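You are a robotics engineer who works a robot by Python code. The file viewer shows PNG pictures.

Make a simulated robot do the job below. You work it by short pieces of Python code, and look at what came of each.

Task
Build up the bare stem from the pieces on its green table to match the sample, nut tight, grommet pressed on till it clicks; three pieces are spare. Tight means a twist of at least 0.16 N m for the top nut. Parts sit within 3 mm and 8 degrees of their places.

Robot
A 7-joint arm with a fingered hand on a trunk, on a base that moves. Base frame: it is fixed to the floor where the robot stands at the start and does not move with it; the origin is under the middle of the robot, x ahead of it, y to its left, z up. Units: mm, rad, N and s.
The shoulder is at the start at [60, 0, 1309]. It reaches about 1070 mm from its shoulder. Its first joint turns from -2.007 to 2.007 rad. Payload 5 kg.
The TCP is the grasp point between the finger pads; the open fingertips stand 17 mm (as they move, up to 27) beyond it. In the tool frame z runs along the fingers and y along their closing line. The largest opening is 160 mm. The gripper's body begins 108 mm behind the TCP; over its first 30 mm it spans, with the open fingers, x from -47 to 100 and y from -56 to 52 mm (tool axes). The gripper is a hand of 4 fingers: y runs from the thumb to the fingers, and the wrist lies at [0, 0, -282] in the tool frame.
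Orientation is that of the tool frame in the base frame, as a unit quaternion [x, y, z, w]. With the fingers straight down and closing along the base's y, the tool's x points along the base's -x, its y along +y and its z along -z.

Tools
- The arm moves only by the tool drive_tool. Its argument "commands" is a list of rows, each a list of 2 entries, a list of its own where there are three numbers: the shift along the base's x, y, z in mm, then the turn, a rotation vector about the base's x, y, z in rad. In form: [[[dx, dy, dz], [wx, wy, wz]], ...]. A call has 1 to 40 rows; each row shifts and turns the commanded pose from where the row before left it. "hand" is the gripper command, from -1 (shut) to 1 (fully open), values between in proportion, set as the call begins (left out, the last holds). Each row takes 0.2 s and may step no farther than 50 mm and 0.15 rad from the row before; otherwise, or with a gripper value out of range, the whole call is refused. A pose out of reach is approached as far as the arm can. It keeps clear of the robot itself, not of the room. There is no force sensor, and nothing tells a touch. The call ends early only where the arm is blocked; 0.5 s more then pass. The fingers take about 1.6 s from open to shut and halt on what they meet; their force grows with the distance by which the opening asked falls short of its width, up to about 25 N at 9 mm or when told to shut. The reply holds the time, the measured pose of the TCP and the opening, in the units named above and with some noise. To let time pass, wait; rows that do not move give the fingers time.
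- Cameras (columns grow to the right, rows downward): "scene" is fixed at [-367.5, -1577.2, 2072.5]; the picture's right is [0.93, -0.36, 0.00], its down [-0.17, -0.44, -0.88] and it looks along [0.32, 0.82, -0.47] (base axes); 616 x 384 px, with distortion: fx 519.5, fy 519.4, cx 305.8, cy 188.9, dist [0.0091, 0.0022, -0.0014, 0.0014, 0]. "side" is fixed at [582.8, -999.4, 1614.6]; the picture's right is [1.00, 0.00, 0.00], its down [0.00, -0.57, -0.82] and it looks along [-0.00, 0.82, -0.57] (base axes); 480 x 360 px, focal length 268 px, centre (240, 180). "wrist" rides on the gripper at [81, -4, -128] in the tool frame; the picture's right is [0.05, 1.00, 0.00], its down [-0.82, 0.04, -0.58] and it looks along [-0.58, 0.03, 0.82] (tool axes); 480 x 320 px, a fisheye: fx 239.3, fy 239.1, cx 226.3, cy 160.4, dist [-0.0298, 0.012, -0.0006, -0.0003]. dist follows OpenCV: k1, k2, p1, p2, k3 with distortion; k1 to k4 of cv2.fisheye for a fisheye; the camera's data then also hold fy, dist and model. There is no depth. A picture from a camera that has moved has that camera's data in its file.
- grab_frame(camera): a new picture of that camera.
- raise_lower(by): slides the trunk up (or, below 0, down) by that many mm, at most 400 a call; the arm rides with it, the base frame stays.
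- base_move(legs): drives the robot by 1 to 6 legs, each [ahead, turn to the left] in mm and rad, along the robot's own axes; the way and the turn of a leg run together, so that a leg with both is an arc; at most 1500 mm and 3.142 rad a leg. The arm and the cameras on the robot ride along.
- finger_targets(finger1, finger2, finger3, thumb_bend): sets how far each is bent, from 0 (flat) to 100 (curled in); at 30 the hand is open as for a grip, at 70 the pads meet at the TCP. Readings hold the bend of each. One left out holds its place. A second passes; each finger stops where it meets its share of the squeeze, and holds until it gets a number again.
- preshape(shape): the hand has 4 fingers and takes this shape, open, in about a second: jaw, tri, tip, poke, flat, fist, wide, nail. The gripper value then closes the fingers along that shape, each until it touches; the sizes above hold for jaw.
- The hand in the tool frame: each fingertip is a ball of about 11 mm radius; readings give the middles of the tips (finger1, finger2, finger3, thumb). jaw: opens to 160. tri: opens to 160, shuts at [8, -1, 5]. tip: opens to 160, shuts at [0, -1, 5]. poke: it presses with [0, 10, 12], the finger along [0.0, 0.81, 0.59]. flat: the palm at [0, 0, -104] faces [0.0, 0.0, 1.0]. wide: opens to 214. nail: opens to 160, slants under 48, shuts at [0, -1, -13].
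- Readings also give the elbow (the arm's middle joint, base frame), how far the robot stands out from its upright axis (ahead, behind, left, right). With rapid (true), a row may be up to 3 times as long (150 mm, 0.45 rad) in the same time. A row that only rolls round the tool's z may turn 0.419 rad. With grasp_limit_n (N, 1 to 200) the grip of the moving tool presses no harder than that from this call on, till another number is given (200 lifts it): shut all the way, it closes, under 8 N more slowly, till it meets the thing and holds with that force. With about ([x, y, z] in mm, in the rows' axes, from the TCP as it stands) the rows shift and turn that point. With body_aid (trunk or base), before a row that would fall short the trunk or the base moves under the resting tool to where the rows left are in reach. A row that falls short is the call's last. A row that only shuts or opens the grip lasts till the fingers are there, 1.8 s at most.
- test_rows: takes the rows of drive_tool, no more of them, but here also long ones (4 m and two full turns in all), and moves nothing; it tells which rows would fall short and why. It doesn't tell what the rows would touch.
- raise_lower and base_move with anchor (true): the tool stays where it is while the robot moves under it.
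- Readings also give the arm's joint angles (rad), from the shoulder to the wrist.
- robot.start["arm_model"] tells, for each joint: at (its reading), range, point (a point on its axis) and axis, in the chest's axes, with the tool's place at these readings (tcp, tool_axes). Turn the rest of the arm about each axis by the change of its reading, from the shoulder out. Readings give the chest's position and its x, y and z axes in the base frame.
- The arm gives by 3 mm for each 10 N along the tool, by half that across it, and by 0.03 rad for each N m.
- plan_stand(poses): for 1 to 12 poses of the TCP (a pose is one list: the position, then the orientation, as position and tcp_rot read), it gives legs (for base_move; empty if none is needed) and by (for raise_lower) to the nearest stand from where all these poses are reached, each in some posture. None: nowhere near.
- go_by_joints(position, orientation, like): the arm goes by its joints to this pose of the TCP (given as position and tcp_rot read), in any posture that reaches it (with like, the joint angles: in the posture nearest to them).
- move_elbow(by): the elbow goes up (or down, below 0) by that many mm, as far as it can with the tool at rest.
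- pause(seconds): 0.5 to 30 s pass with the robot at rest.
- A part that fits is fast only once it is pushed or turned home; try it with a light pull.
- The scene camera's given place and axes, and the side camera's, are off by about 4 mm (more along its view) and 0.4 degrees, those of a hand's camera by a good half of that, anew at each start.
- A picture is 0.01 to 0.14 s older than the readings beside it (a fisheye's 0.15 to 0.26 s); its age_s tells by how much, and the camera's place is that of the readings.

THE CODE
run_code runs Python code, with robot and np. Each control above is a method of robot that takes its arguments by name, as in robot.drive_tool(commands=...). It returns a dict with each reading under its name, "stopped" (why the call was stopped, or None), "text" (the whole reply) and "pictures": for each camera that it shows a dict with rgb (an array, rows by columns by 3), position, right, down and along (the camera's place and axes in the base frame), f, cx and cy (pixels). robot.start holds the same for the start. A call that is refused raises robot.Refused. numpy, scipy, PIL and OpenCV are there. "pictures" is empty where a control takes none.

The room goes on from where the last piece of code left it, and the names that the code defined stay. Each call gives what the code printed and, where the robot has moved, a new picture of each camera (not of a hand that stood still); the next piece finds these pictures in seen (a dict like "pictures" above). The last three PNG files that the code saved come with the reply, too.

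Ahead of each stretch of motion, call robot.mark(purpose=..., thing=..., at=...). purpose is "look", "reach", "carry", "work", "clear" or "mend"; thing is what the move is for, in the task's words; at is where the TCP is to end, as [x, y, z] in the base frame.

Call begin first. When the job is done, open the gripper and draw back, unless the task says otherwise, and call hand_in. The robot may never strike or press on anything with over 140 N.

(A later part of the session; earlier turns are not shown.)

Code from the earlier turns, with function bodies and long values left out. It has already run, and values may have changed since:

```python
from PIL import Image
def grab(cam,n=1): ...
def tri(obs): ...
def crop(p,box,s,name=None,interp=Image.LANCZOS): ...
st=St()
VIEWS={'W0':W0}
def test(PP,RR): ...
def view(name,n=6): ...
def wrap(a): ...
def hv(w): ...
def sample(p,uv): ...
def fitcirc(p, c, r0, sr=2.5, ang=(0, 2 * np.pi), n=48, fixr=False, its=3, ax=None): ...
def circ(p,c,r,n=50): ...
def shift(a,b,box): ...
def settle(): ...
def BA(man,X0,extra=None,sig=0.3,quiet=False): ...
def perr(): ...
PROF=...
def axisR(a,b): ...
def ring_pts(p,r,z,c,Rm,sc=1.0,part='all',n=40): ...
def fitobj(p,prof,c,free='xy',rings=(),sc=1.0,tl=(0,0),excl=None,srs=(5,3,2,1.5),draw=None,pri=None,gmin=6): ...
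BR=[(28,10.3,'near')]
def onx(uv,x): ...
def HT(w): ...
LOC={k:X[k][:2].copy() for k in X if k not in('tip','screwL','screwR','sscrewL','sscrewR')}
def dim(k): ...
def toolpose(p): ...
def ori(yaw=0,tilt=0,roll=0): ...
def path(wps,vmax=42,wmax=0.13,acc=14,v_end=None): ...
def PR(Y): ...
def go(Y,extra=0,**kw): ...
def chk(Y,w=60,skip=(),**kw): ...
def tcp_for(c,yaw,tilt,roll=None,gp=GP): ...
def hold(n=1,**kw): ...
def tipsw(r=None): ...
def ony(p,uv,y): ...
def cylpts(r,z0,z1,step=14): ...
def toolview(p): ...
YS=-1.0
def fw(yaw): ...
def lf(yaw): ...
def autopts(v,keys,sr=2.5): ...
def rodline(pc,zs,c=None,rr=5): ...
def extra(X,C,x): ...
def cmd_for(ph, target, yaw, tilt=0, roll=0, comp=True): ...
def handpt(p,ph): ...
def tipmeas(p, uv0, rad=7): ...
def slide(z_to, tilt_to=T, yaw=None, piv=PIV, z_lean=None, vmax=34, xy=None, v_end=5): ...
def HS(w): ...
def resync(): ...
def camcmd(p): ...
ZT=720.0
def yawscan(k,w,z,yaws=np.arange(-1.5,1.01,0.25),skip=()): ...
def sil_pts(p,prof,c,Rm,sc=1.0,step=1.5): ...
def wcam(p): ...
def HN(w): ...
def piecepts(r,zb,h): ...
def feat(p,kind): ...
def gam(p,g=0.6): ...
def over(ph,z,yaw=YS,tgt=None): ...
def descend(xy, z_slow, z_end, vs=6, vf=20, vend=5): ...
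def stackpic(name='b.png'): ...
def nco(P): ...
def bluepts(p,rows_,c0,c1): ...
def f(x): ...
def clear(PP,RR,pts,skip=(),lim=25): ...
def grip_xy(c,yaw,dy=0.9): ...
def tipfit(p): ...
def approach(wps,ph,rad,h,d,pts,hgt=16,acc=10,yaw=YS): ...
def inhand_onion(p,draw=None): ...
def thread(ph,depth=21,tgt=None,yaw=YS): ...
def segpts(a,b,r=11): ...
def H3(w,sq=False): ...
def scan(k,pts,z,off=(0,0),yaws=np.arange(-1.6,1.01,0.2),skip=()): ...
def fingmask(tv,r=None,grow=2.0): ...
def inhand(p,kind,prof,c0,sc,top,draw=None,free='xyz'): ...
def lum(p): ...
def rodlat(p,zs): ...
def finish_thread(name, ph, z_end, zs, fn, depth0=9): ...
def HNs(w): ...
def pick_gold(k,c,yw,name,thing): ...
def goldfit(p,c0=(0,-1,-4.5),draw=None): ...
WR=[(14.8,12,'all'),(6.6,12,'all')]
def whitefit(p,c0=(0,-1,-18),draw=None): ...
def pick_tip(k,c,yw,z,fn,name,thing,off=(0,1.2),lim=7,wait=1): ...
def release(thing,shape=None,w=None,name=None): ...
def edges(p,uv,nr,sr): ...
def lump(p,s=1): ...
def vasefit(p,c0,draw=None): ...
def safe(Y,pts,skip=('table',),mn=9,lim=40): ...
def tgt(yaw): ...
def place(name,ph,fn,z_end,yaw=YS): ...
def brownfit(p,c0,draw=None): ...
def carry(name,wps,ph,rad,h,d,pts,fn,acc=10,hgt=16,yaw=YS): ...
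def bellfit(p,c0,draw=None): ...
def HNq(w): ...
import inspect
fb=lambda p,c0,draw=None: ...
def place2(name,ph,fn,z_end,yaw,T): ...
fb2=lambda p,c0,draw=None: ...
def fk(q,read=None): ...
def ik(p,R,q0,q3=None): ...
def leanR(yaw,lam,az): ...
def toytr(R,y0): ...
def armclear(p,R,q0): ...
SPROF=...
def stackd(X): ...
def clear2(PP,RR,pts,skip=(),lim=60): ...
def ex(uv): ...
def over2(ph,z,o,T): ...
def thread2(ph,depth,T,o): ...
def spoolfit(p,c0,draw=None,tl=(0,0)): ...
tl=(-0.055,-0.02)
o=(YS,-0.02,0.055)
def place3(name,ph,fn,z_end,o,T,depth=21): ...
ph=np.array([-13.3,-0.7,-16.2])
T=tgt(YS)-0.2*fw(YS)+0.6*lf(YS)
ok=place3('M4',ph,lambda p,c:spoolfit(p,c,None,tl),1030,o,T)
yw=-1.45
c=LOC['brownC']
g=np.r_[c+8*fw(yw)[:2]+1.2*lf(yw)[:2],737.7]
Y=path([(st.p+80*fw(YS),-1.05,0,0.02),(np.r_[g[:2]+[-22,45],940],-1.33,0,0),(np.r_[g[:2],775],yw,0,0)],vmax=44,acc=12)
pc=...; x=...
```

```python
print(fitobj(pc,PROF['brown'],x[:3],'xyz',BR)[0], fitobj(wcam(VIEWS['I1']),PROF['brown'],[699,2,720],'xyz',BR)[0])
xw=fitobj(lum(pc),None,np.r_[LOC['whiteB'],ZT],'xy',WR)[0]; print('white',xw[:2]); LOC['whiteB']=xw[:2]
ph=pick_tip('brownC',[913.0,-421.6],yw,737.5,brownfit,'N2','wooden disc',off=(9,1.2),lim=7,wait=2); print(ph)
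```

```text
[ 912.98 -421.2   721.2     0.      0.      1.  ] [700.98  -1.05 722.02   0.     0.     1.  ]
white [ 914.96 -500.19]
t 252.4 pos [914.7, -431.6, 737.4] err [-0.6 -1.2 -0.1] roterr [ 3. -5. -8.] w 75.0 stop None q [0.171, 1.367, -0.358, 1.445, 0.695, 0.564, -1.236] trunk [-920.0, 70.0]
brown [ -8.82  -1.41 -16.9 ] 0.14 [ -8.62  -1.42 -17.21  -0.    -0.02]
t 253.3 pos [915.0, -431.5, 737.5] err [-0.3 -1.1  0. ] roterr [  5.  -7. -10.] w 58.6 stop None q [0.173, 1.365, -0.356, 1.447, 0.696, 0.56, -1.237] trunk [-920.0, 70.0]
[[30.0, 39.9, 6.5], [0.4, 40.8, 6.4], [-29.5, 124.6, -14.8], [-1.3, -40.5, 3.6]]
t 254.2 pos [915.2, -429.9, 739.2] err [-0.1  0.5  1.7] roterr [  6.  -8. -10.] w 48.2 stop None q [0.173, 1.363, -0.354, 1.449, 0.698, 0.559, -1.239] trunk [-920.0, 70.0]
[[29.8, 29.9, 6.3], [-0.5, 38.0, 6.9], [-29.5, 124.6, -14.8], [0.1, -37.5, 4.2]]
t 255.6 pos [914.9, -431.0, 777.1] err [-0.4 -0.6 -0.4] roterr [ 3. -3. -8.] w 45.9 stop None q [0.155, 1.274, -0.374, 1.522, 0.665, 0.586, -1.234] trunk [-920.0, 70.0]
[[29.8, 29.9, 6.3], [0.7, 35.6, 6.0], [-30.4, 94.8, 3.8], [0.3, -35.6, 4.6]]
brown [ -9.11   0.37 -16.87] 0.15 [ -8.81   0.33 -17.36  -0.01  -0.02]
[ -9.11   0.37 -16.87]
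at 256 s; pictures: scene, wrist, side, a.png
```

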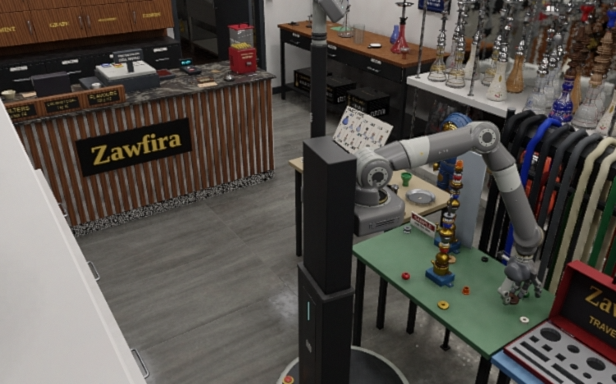

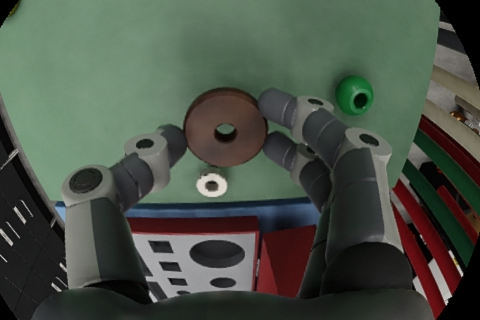

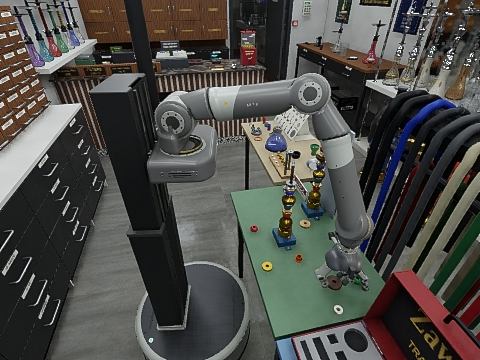

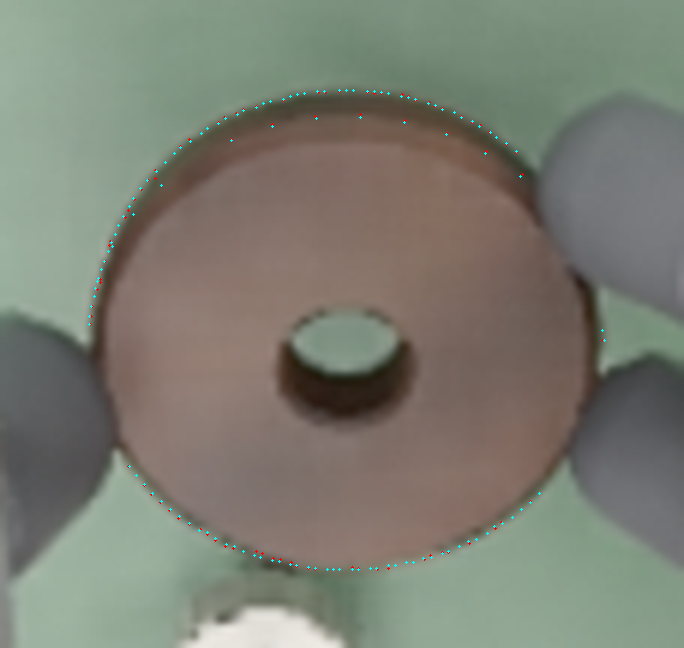

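```python
scan('goldC',HNs(48),716.8,off=(0,1.2),yaws=np.arange(-3.0,1.01,0.2))
scan('whiteB',HNs(42),716.8,off=(0,1.2),yaws=np.arange(-3.0,1.01,0.2))
scan('whiteB',H3(48,True),737.7,off=(9,1.2),yaws=np.arange(-3.0,1.01,0.2))
scan('redB',H3(54,True),738.3,off=(11,1.2),yaws=np.arange(-3.0,1.01,0.2))
scan('spoolA',H3(50,True),738.3,off=(11,1.2),yaws=np.arange(-3.0,1.01,0.2))
scan('grommet',H3(44,True),742,off=(8,1.2),yaws=np.arange(-3.0,1.01,0.2))
```

```text
goldC -3.0:60 -2.8:49hub -2.6:42hub -2.4:43stack -2.2:42hub -2.0:33gromme -1.8:10gromme -1.6:0gromme -1.4:0gromme -1.2:0gromme -1.0:0hub -0.8:0hub -0.6:0hub -0.4:0hub -0.2:0hub 0.0:14hub 0.2:38hub 0.4:52redB 0.6:55redB 0.8:60 1.0:60
whiteB -3.0:60 -2.8:60 -2.6:60 -2.4:60 -2.2:60 -2.0:60 -1.8:60 -1.6:59green -1.4:37green -1.2:13green -1.0:0green -0.8:6green -0.6:2green -0.4:0green -0.2:20green 0.0:44green 0.2:60 0.4:60 0.6:60 0.8:60 1.0:60
whiteB -3.0:60 -2.8:60 -2.6:60 -2.4:60 -2.2:60 -2.0:60 -1.8:60 -1.6:60 -1.4:60 -1.2:60 -1.0:54green -0.8:29green -0.6:5green -0.4:1green -0.2:13green 0.0:36green 0.2:54green 0.4:60 0.6:60 0.8:60 1.0:60
redB -3.0:34stack -2.8:44hub -2.6:34hub -2.4:25hub -2.2:17hub -2.0:0hub -1.8:0stack -1.6:0stem -1.4:0stack -1.2:0hub -1.0:1hub -0.8:19hub -0.6:34stack -0.4:34stack -0.2:34stack 0.0:35stack 0.2:36stack 0.4:38stack 0.6:38hub 0.8:30stack 1.0:27stack
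spoolA -3.0:35sign -2.8:22sign -2.6:10sign -2.4:1sign -2.2:0sbase -2.0:0sign -1.8:0sign -1.6:0sign -1.4:0sign -1.2:0sign -1.0:0sign -0.8:0sign -0.6:0sign -0.4:0sign -0.2:5sign 0.0:16sign 0.2:28sign 0.4:23sign 0.6:12sign 0.8:1sign 1.0:0sign
grommet -3.0:0hub -2.8:0hub -2.6:0hub -2.4:4hub -2.2:13hub -2.0:25hub -1.8:22stack -1.6:5stack -1.4:0stack -1.2:1stack -1.0:0stack -0.8:10stack -0.6:15hub -0.4:10hub -0.2:2hub 0.0:0hub 0.2:0hub 0.4:0stack 0.6:0stem 0.8:0stem 1.0:0stack
at 256 s; pictures: none, as the robot has not moved
```

```python
ph=np.array([-8.95,0.35,-17.1]); yt=-1.6; robot.mark(purpose="carry",thing="wooden disc",at=[772,-180,1048])
ph2=carry('N3',[([885,-405,900],-1.48,0),([800,-285,1100],-1.57,0)],ph,28,12,27,H3(46,True),brownfit,acc=9,yaw=yt); print(ph2)
```

```text
clear {'stem': 13}
16 rows: every row is in reach
t 259.2 pos [769.2, -208.6, 1153.8] err [-0.3 -1.9  1.4] roterr [-0. -3. -2.] w 45.9 stop None q [-0.89, 0.164, -0.967, 2.283, -0.04, 0.899, -0.375] trunk [-920.0, 70.0]
brown [ -8.98   0.58 -16.79] 0.13 [ -5.96   0.43 -22.11   0.02  -0.24]
tip fwd,left -1.2 0.05 0.84
[ -8.96   0.58 -16.94]
at 259 s; pictures: scene, wrist, side, c.png
```

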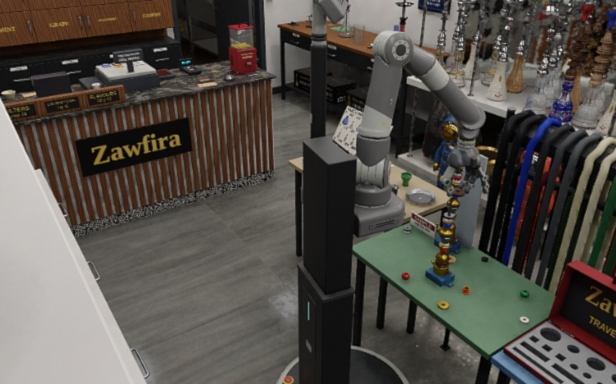

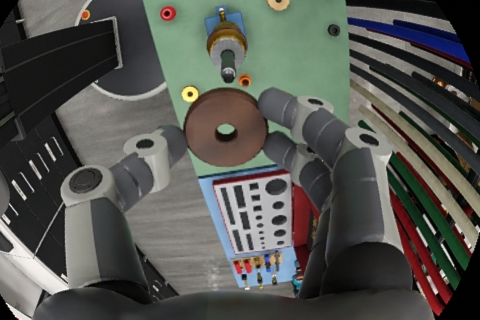

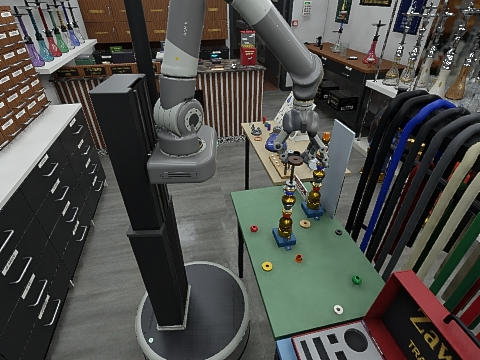

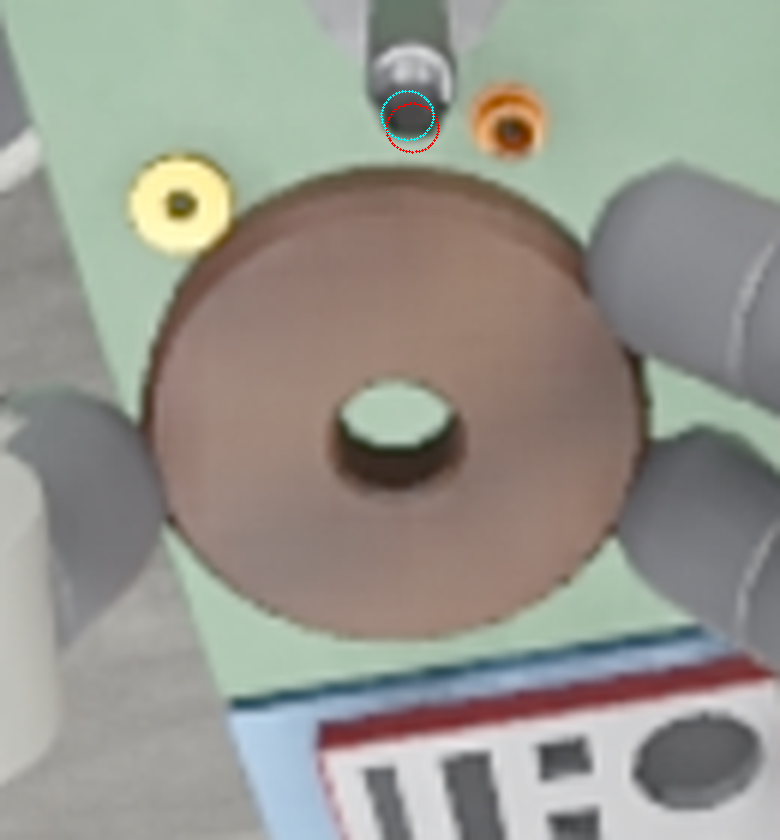

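```python
T=tgt(yt)-0.5*fw(yt)
ok=place3('N4',ph2,brownfit,1049,(yt,0,0),T); print(ok)
```

```text
t 261.1 pos [770.1, -179.9, 1115.0] err [-0.  -0.7 -0.2] roterr [ 1. -1.  1.] w 45.9 stop None q [-0.857, 0.265, -0.873, 2.304, 0.117, 0.801, -0.389] trunk [-920.0, 70.0]
brown [ -9.     0.59 -16.88] 0.15 [ -8.79   0.51 -17.2   -0.02  -0.02]
free True
t 262.6 pos [770.4, -180.1, 1049.5] err [ 0.3 -0.9  0.5] roterr [ 3. -3. -2.] w 44.0 stop None q [-0.71, 0.429, -0.728, 2.334, 0.405, 0.634, -0.557] trunk [-920.0, 70.0]
True
at 263 s; pictures: scene, wrist, side, a.png
```

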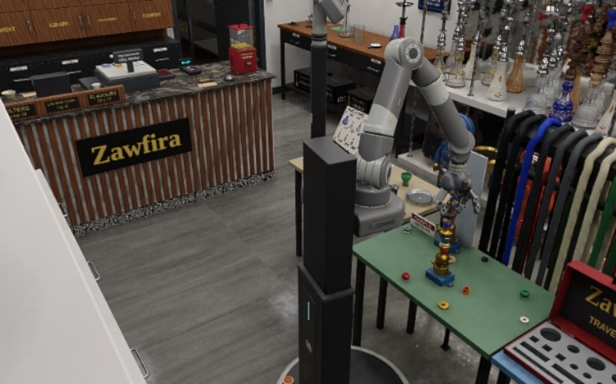

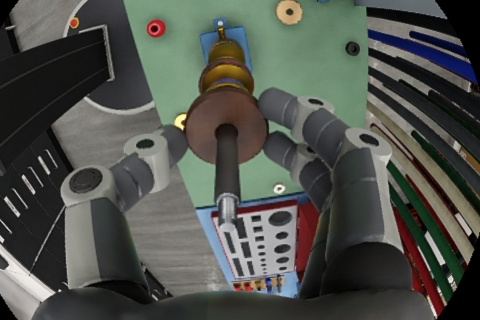

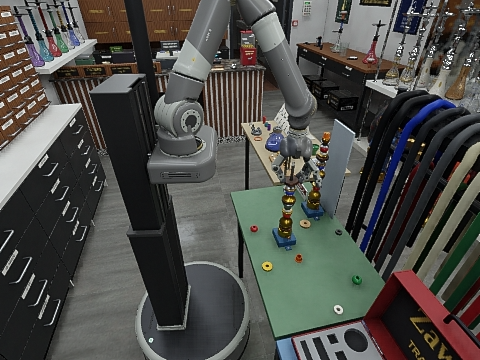

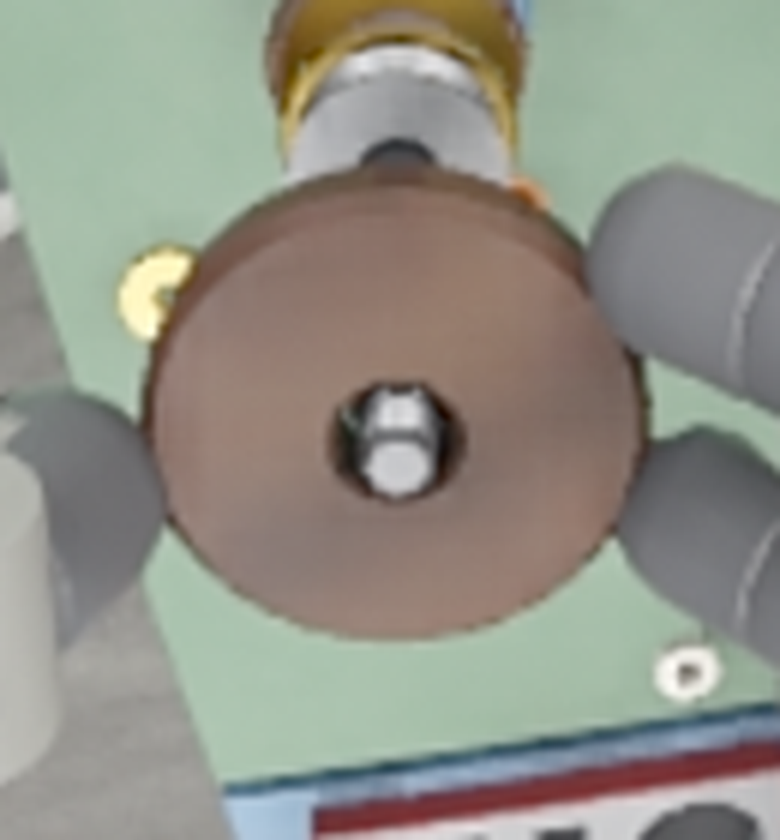

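```python
release('wooden disc',shape='nail',name='N5'); st.stack=1040; SPROF[-1:]=[(1028,1040,28),(1040,1119,6)]
yw=-2.2; c=LOC['goldC']; g=np.r_[c+1.2*lf(yw)[:2],760]
Y=path([(st.p+75*fw(yt)+[0,0,2],-1.68,0,0),(np.r_[g[:2]+[22,0],945],-2.02,0,0),(g,yw,0,0)],vmax=44,acc=12)
PP,RR=PR(Y); dd=[clear2([p_],[R],HNs(max(48,160-22*max(i-1,0))),skip=('table','goldC'),lim=30)[0] for i,(p_,R) in enumerate(zip(PP,RR))]; print(dd)
if test(PP,RR) and min(min(d.values()) for d in dd)>=12:
    robot.mark(purpose="reach",thing="brass disc",at=[round(g[0]),round(g[1]),717])
    r=go(Y,extra=2,hand=hv(48)); p=view('O1',8); pc=wcam(p)
    x,e,n=fitobj(feat(pc,'gold'),PROF['gold'],np.r_[c,ZT],'xy',sc=1.03,draw='a.png'); print(x,e,n)
```

```text
t 263.5 pos [770.0, -179.8, 1049.0] err [-0.1 -0.6  0. ] roterr [-0. -3. -2.] w 159.3 stop None q [-0.71, 0.429, -0.726, 2.335, 0.407, 0.632, -0.557] trunk [-920.0, 70.0]
[{'stack': 34}, {'stack': 34}, {'stack': 35}, {'stack': 37}, {'stack': 33}, {'stack': 24}, {'stack': 45}, {'stack': 36}, {'stack': 38}, {'stack': 43}, {'stack': 42}, {'stack': 42}, {'stack': 47}, {'stack': 46}]
13 rows: every row is in reach
t 267.3 pos [686.9, -322.2, 760.5] err [-0.1  0.7  0.5] roterr [-4. -2. -4.] w 48.4 stop None q [-0.03, 1.218, -0.353, 2.236, 2.15, 0.504, -1.878] trunk [-920.0, 70.0]
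[ 685.92 -321.47  720.      0.      0.      1.03] 0.16 106
at 267 s; pictures: scene, wrist, side, b.png, a.png
```

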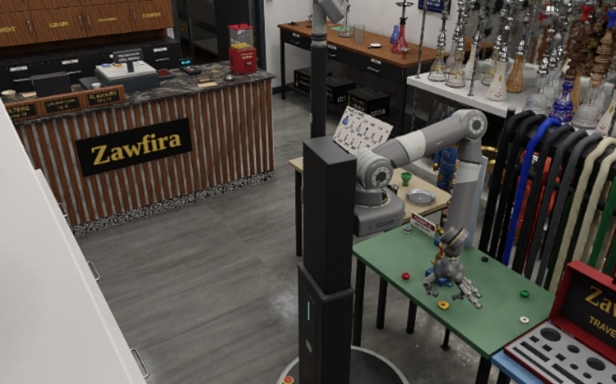

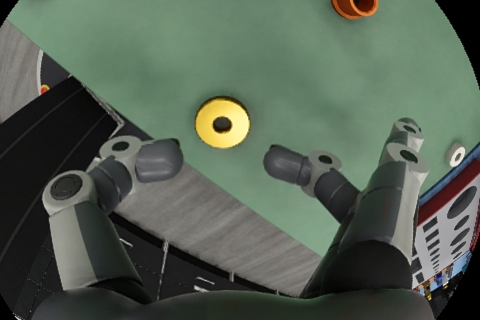

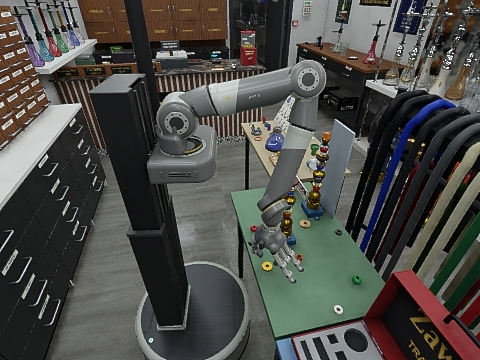

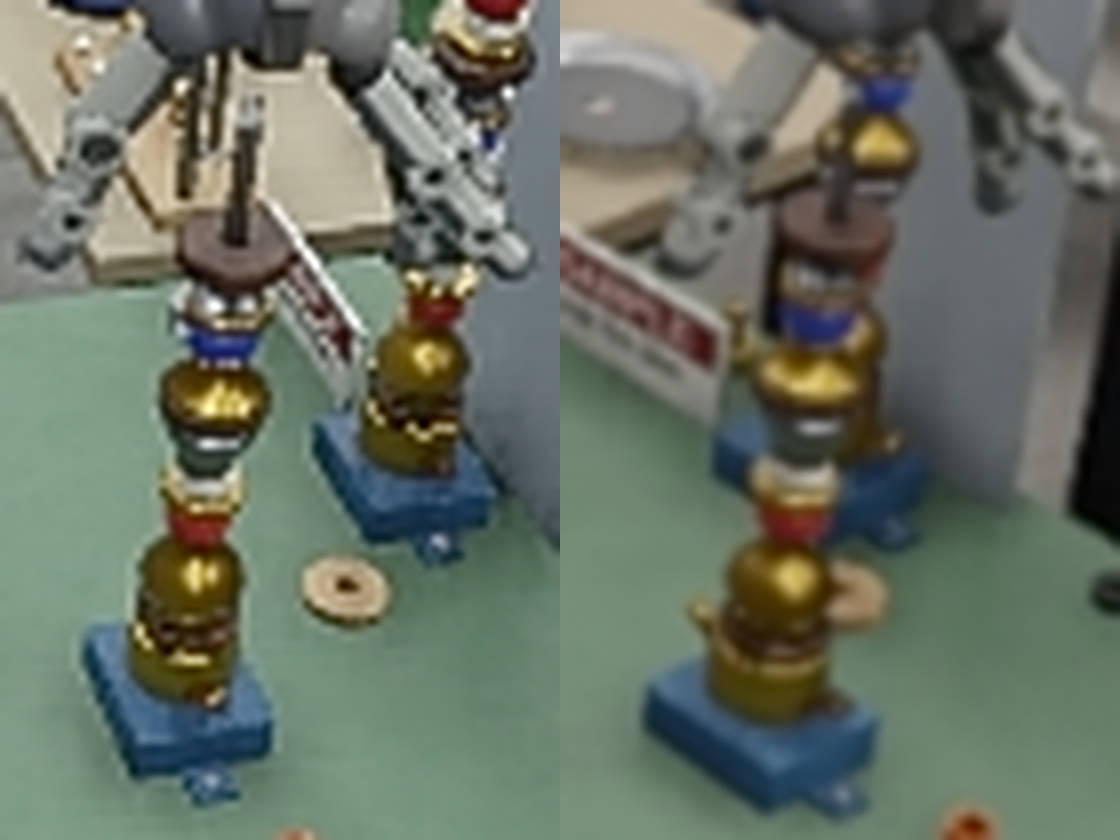

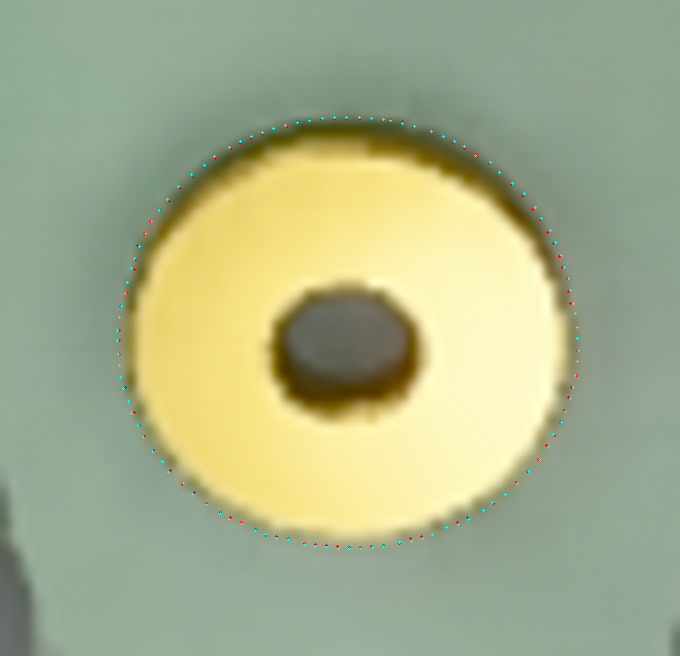

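```python
qn=np.array(st.r['joint angles']); print(fk(qn)[0].round()); d,_=armclear(np.r_[686,-322,717],ori(yw),qn); print(d)
if d['arm_rod']>30:
    ph=pick_gold('goldC',[685.9,-321.5],yw,'O2','brass disc'); print(ph)
```

```text
[[ 392. -214. 1211.]
 [ 392. -214. 1311.]
 [ 501. -207. 1351.]
 [ 768. -201. 1409.]
 [ 768. -244. 1285.]
 [ 687. -323. 1043.]
 [ 687. -323.  973.]]
{'arm_rod': 51, 'arm_samp': 234, 'arm_board': 270}
t 268.9 pos [687.7, -321.3, 717.6] err [0.8 0.9 0.8] roterr [-4. -5. -4.] w 48.4 stop None q [-0.037, 1.342, -0.339, 2.145, 2.21, 0.538, -1.906] trunk [-920.0, 70.0]
at table [ 1.22 -1.33  1.47]
t 269.6 pos [687.3, -321.4, 718.0] err [0.4 0.8 1.2] roterr [-4. -6.  1.] w 38.0 stop None q [-0.037, 1.34, -0.339, 2.147, 2.208, 0.538, -1.906] trunk [-920.0, 70.0]
[[29.7, 122.1, -12.1], [-0.5, 29.3, -11.2], [-30.1, 120.6, -10.8], [-0.4, -31.2, -13.9]]
t 271.3 pos [687.5, -322.7, 754.2] err [ 0.6 -0.5  0.4] roterr [-3. -4. -2.] w 31.9 stop None q [-0.037, 1.244, -0.353, 2.22, 2.157, 0.517, -1.878] trunk [-920.0, 70.0]
[[30.6, 103.6, -0.4], [-0.2, 27.4, -12.0], [-29.7, 103.2, 0.0], [-0.1, -30.0, -14.5]]
in hand [ 0.47 -1.07 -3.78] 0.22 [ 0.98 -1.16 -5.09 -0.01 -0.02  1.  ]
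[ 0.47 -1.07 -3.78  0.    0.    1.03]
at 271 s; pictures: scene, wrist, side, a.png
```

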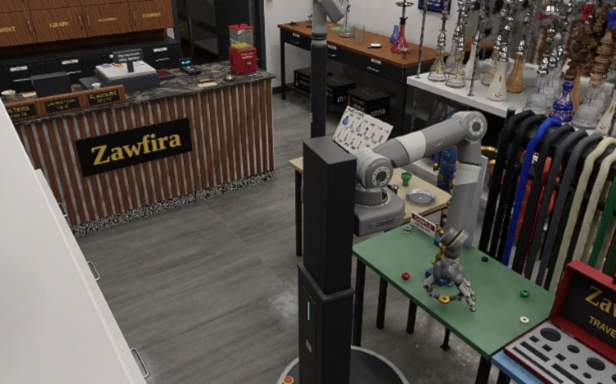

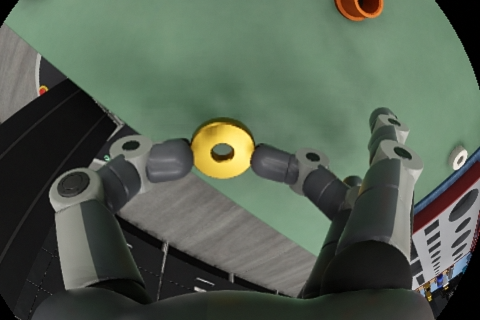

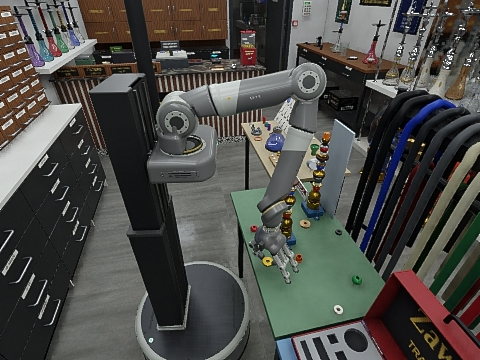

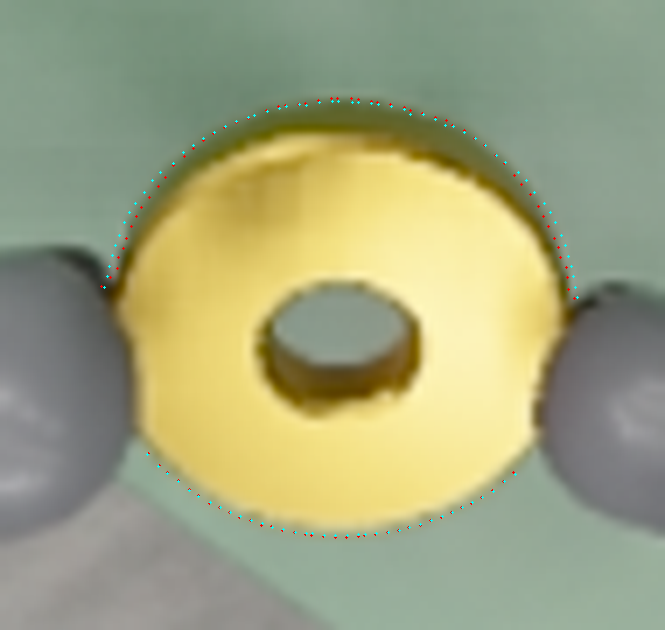

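```python
ph=np.array([0.75,-1.1,-4.6]); yt=-1.6; robot.mark(purpose="carry",thing="brass disc",at=[771,-171,1049])
gf=lambda p,c:goldfit(p,c)
ph2=carry('O3',[([705,-322,905],-2.05,0),([757,-275,1090],-1.72,0)],ph,22,8,27,HNq(32),gf,acc=10,yaw=yt); print(ph2)
if ph2 is not None:
    T=tgt(yt)-0.5*fw(yt)
    ok=place3('O4',ph2,gf,1049,(yt,0,0),T); print(ok)
```

```text
clear {'stem': 15, 'stack': 34}
15 rows: every row is in reach
t 275.4 pos [772.4, -197.2, 1140.4] err [ 1.1 -0.2  0.5] roterr [ 4. -7. -8.] w 31.9 stop None q [-0.754, 0.176, -0.799, 2.288, -0.031, 0.853, -0.326] trunk [-920.0, 70.0]
gold [ 0.31 -1.   -3.67] [-0.33 -1.25]
tip fwd,left -1.53 0.4 0.78
[ 0.53 -1.   -4.14]
t 277.4 pos [771.6, -169.6, 1101.7] err [-0.4  0.2 -0.7] roterr [ 4. -4. -5.] w 32.0 stop None q [-0.77, 0.286, -0.757, 2.307, 0.138, 0.75, -0.351] trunk [-920.0, 70.0]
gold [ 2.54 -1.25 -5.99] [ 1.03 -1.34]
free True
t 278.5 pos [772.7, -169.3, 1048.8] err [ 0.7  0.5 -0.2] roterr [ 3. -3. -5.] w 32.5 stop None q [-0.651, 0.414, -0.632, 2.325, 0.335, 0.613, -0.452] trunk [-920.0, 70.0]
True
at 279 s; pictures: scene, wrist, side, c.png, a.png
```

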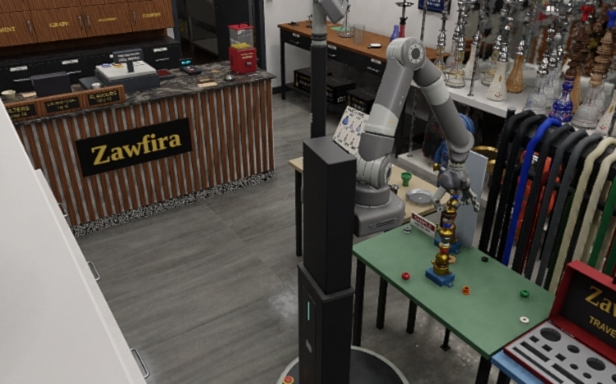

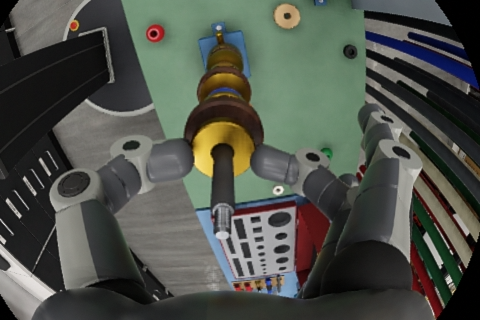

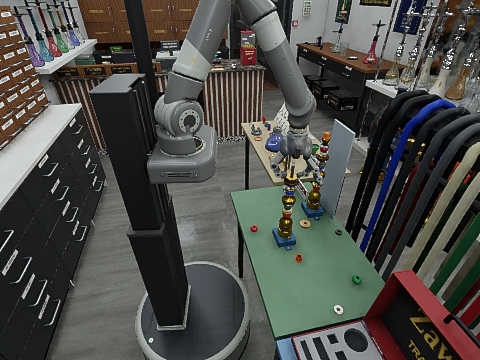

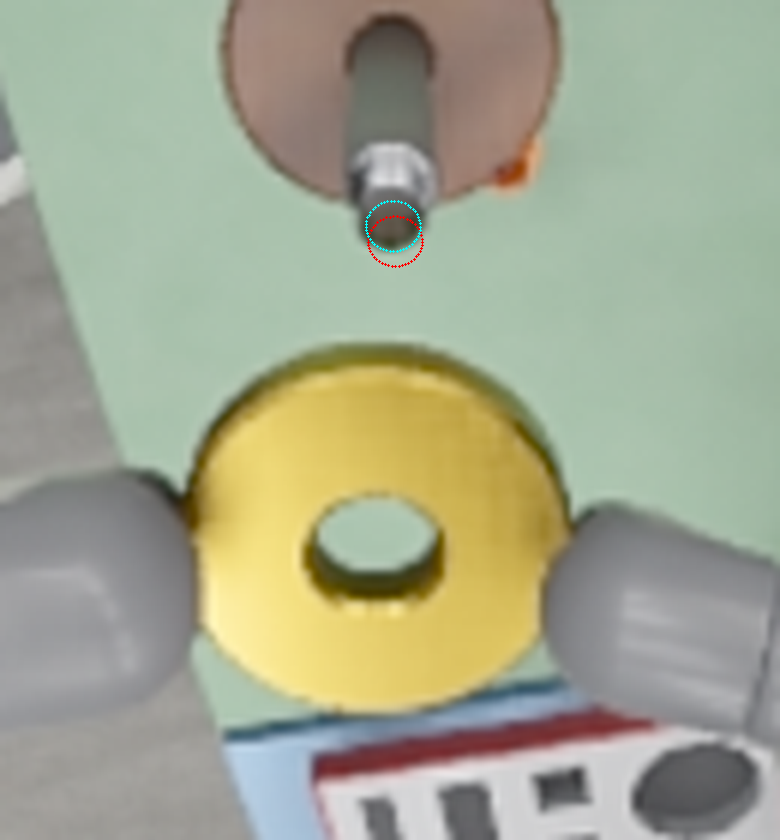

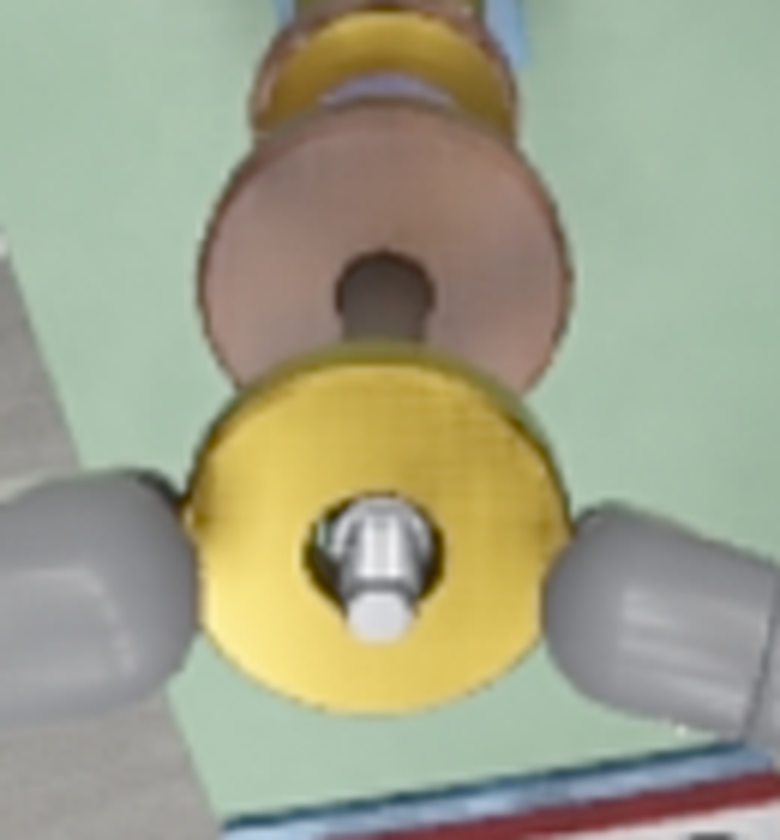

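```python
release('brass disc',w=48,name='O5'); st.stack=1048; SPROF[-1:]=[(1040,1048,22),(1048,1119,6)]
yw=-1.7; c=LOC['whiteB']; g=np.r_[c+1.2*lf(yw)[:2],760]
Y=path([(st.p+[0,0,9]+6*fw(yt),yt,0,0),(st.p+75*fw(yt)+[12,0,10],-1.62,0,0),(np.r_[g[:2]+[-28,55],935],-1.68,0,0),(g,yw,0,0)],vmax=44,acc=12)
PP,RR=PR(Y); d=clear2(PP[2:],RR[2:],HNs(48),skip=('table','whiteB'),lim=30); print(d, Y[:5].round(1))
if test(PP,RR) and min(d[0].values())>=6:
    robot.mark(purpose="reach",thing="white ring",at=[round(g[0]),round(g[1]),717])
    r=go(Y,extra=2,hand=hv(43)); p=view('P1',8); pc=wcam(p)
    x,e,n=fitobj(lum(pc),None,np.r_[c,ZT],'xy',WR,draw='a.png'); print(x,e,n)
```

```text
t 279.9 pos [771.3, -169.3, 1049.4] err [-0.7  0.5  0.4] roterr [ 1. -4. -5.] w 48.5 stop None q [-0.653, 0.41, -0.632, 2.327, 0.335, 0.609, -0.449] trunk [-920.0, 70.0]
({'stack': 19}, array([  0., -28.,  -6.])) [[ 772.  -169.8 1049.    -1.6    0.     0. ]
 [ 771.8 -172.9 1055.3   -1.6    0.     0. ]
 [ 772.7 -190.  1058.5   -1.6    0.     0. ]
 [ 776.9 -219.5 1058.9   -1.6    0.     0. ]
 [ 785.5 -259.1 1058.2   -1.6    0.     0. ]]
16 rows: every row is in reach
t 284.0 pos [916.0, -495.0, 758.8] err [-0.1  5.3 -1.2] roterr [ -6. -21.  34.] w 41.7 stop None q [0.295, 1.337, -0.346, 1.396, 0.581, 0.604, -1.056] trunk [-920.0, 70.0]
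[ 915.54 -500.25  720.      0.      0.      1.  ] 1.1 67
at 284 s; pictures: scene, wrist, side, b.png, a.png
```

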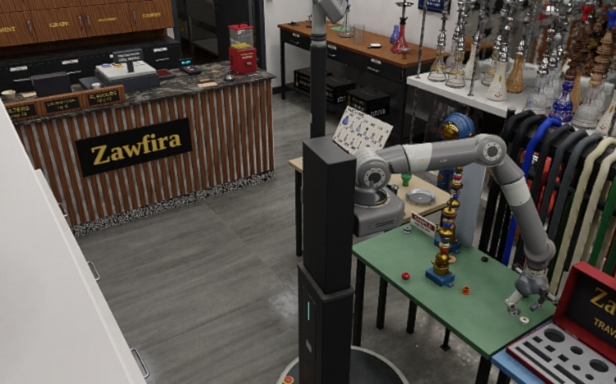

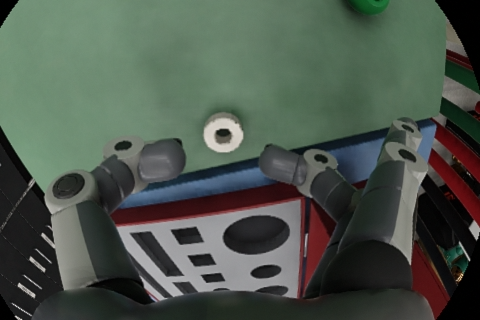

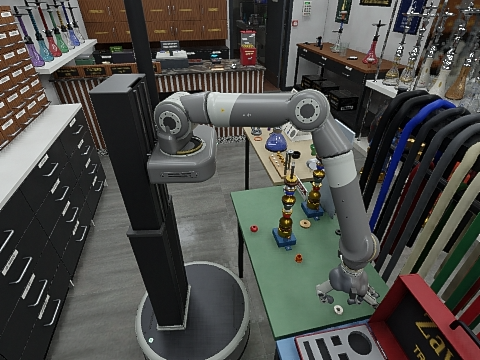

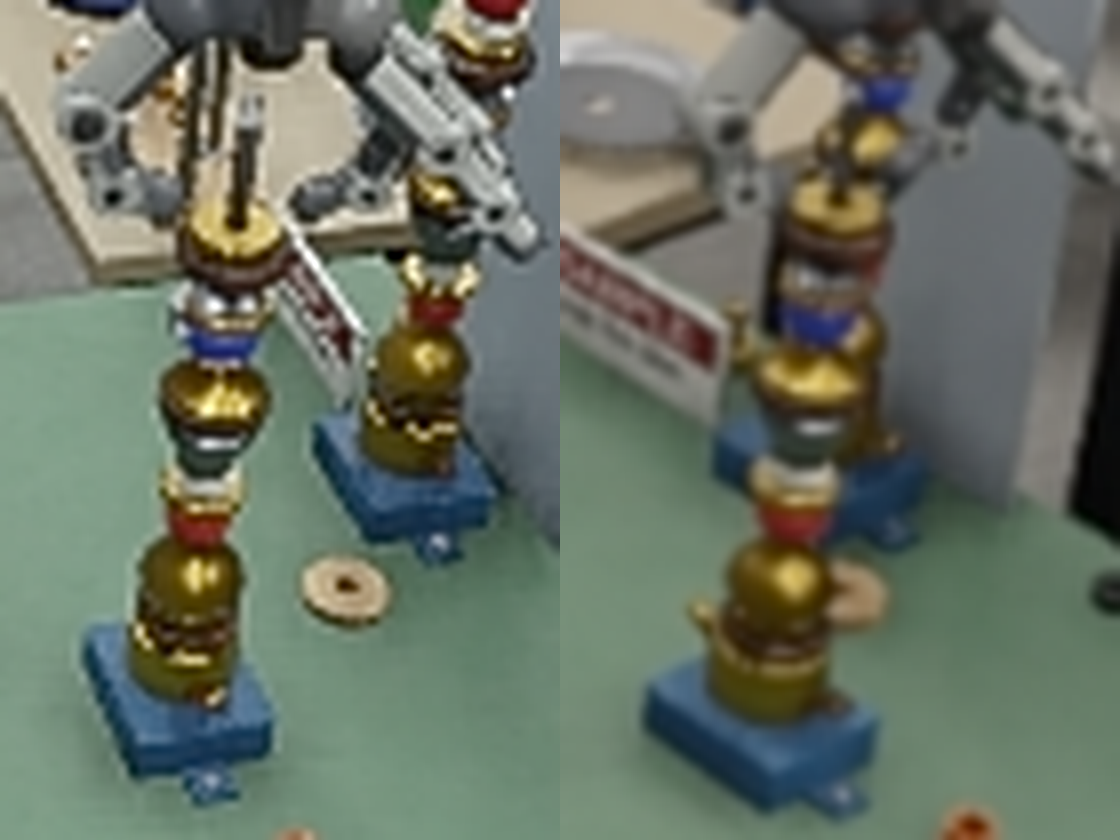

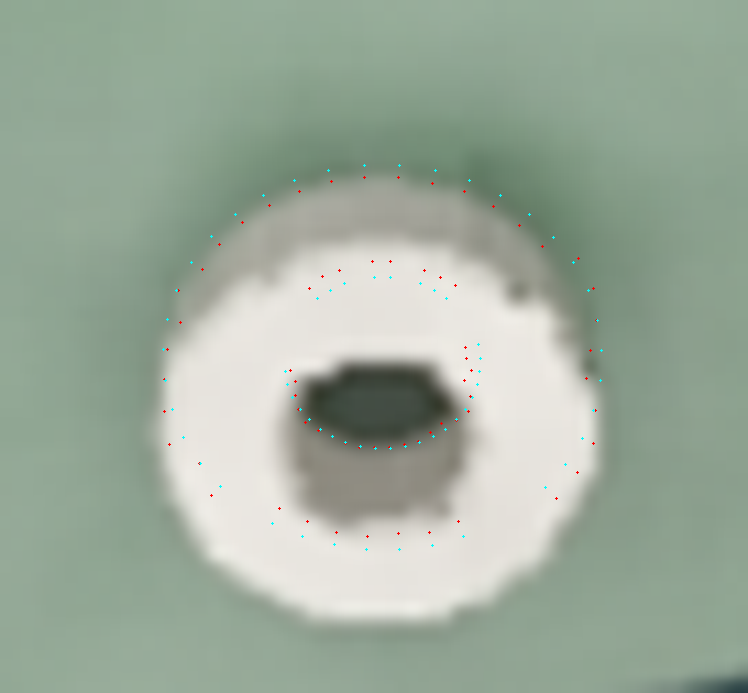

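```python
print(st.r['fingertips'],st.r['bend'],st.r['text'][:600])
D1=grab('side',8); S1=grab('scene',8)
crop(gam(D1,0.8),(300,230,460,360),7,'a.png'); crop(gam(S1,0.8),(480,240,616,384),7,'b.png'); crop(gam(p),(320,60,480,260),5,'c.png')
tp,tR=toolpose(p); print([ (tR.apply(f)+tp).round() for f in st.r['fingertips']])
```

```text
[[30.2, 122.6, -11.7], [0.0, 32.6, -12.1], [-30.1, 124.4, -14.6], [-0.2, -35.4, -14.1]] [3.0, 64.0, 2.0, 50.0] t: 284.0
position: [916.0, -495.0, 758.8]
tcp_rot: [0.74, 0.673, 0.006, 0.009]
grip_width: 41.7
shape: nail
bend: [3.0, 64.0, 2.0, 50.0]
fingertips: [[30.2, 122.6, -11.7], [0.0, 32.6, -12.1], [-30.1, 124.4, -14.6], [-0.2, -35.4, -14.1]]
joint angles: [0.295, 1.337, -0.346, 1.396, 0.581, 0.604, -1.056]
elbow: [760.7, -321.9, 1361.2]
joints allow a turn about the tool's z of: [4.538, -2.967]
trunk travel left (down, up): [-920.0, 70.0]
robot x, y, heading: [332.4, -215.1, 0.043]
stands out: [713.0, 302.0, 345.0, 365.0]
chest position: [330.7, -215.8, 1310.7]
chest axes: [[0.9991, 0.0424, 0.0005]
[array([1041., -475.,  774.]), array([ 948., -497.,  772.]), array([1037., -535.,  777.]), array([ 881., -491.,  773.])]
at 284 s; pictures: a.png, b.png, c.png
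```

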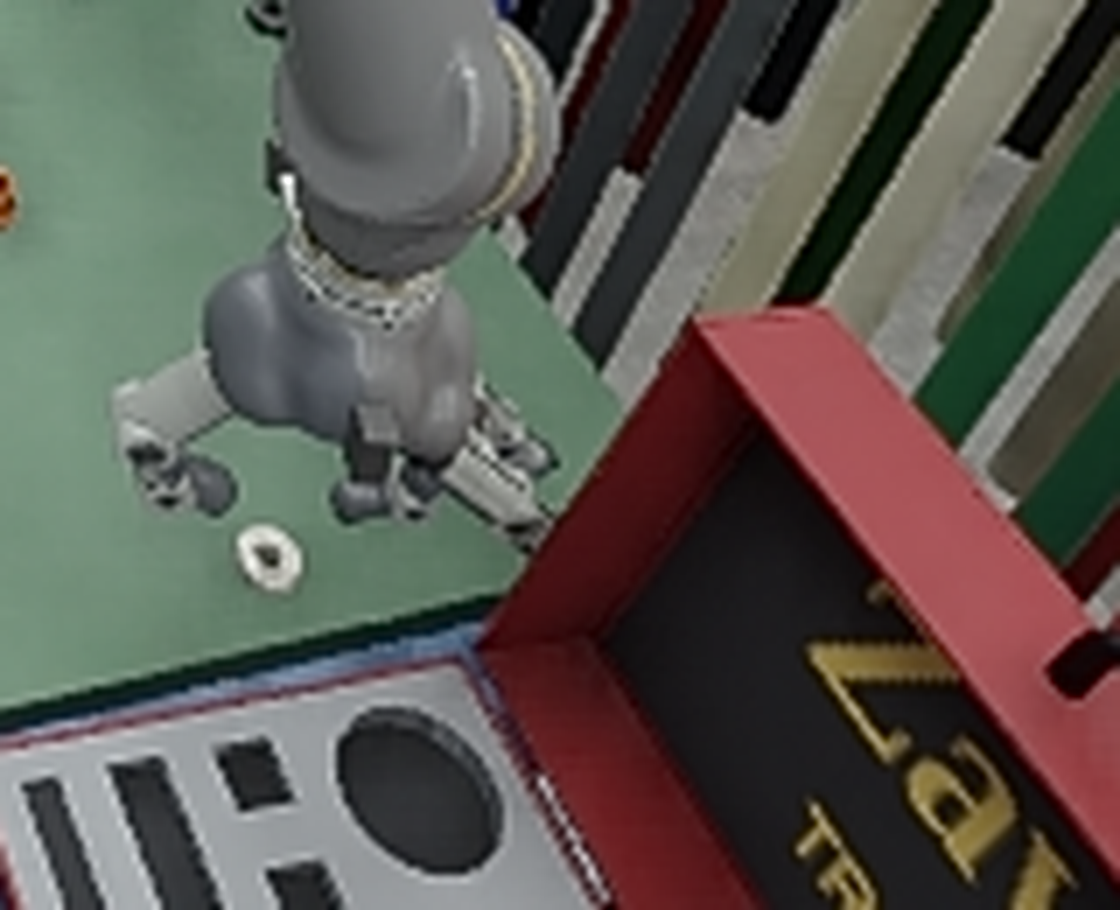

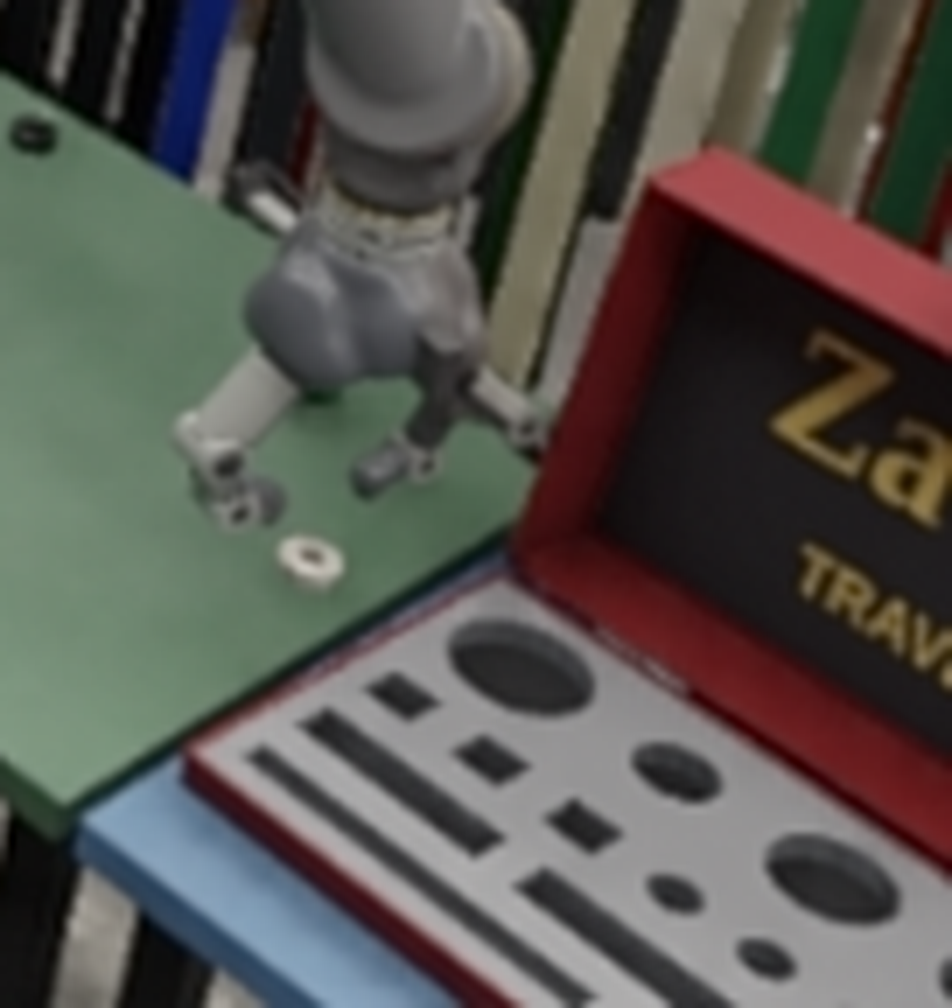

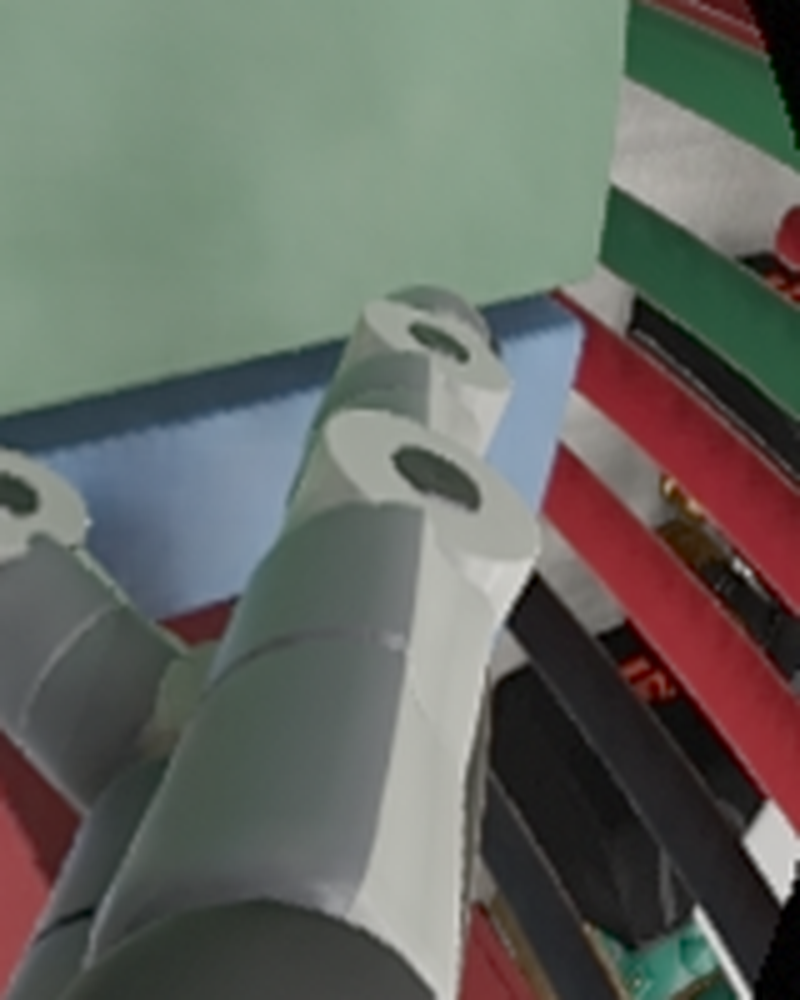

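```python
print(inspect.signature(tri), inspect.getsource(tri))
for a,b in (((368.3,322.6),(552.9,318.6)),((399.6,275.7),(573.1,266)),((417.4,273.9),(581.7,261))):
    try: print(tri([(D1,a),(S1,b)]))
    except Exception as e: print(e)
D0=robot.start['pictures']['side']; S0=robot.start['pictures']['scene']
im=Image.new('RGB',(1280,1000))
im.paste(Image.fromarray(D0['rgb']).crop((320,250,480,360)).resize((640,440),Image.BICUBIC),(0,0)); im.paste(Image.fromarray(D1['rgb']).crop((320,250,480,360)).resize((640,440),Image.BICUBIC),(640,0))
im.paste(Image.fromarray(S0['rgb']).crop((480,250,616,384)).resize((544,536),Image.BICUBIC),(0,450)); im.paste(Image.fromarray(S1['rgb']).crop((480,250,616,384)).resize((544,536),Image.BICUBIC),(640,450)); im.save('a.png')
```

```text
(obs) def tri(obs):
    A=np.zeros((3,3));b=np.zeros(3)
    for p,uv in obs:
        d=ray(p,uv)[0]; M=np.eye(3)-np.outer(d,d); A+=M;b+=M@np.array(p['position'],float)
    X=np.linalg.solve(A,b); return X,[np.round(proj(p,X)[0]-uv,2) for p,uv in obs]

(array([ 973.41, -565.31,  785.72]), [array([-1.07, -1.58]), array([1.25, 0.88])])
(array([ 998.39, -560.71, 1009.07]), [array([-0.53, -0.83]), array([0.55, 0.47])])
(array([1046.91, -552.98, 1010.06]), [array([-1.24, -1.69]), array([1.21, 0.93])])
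at 284 s; pictures: a.png
```

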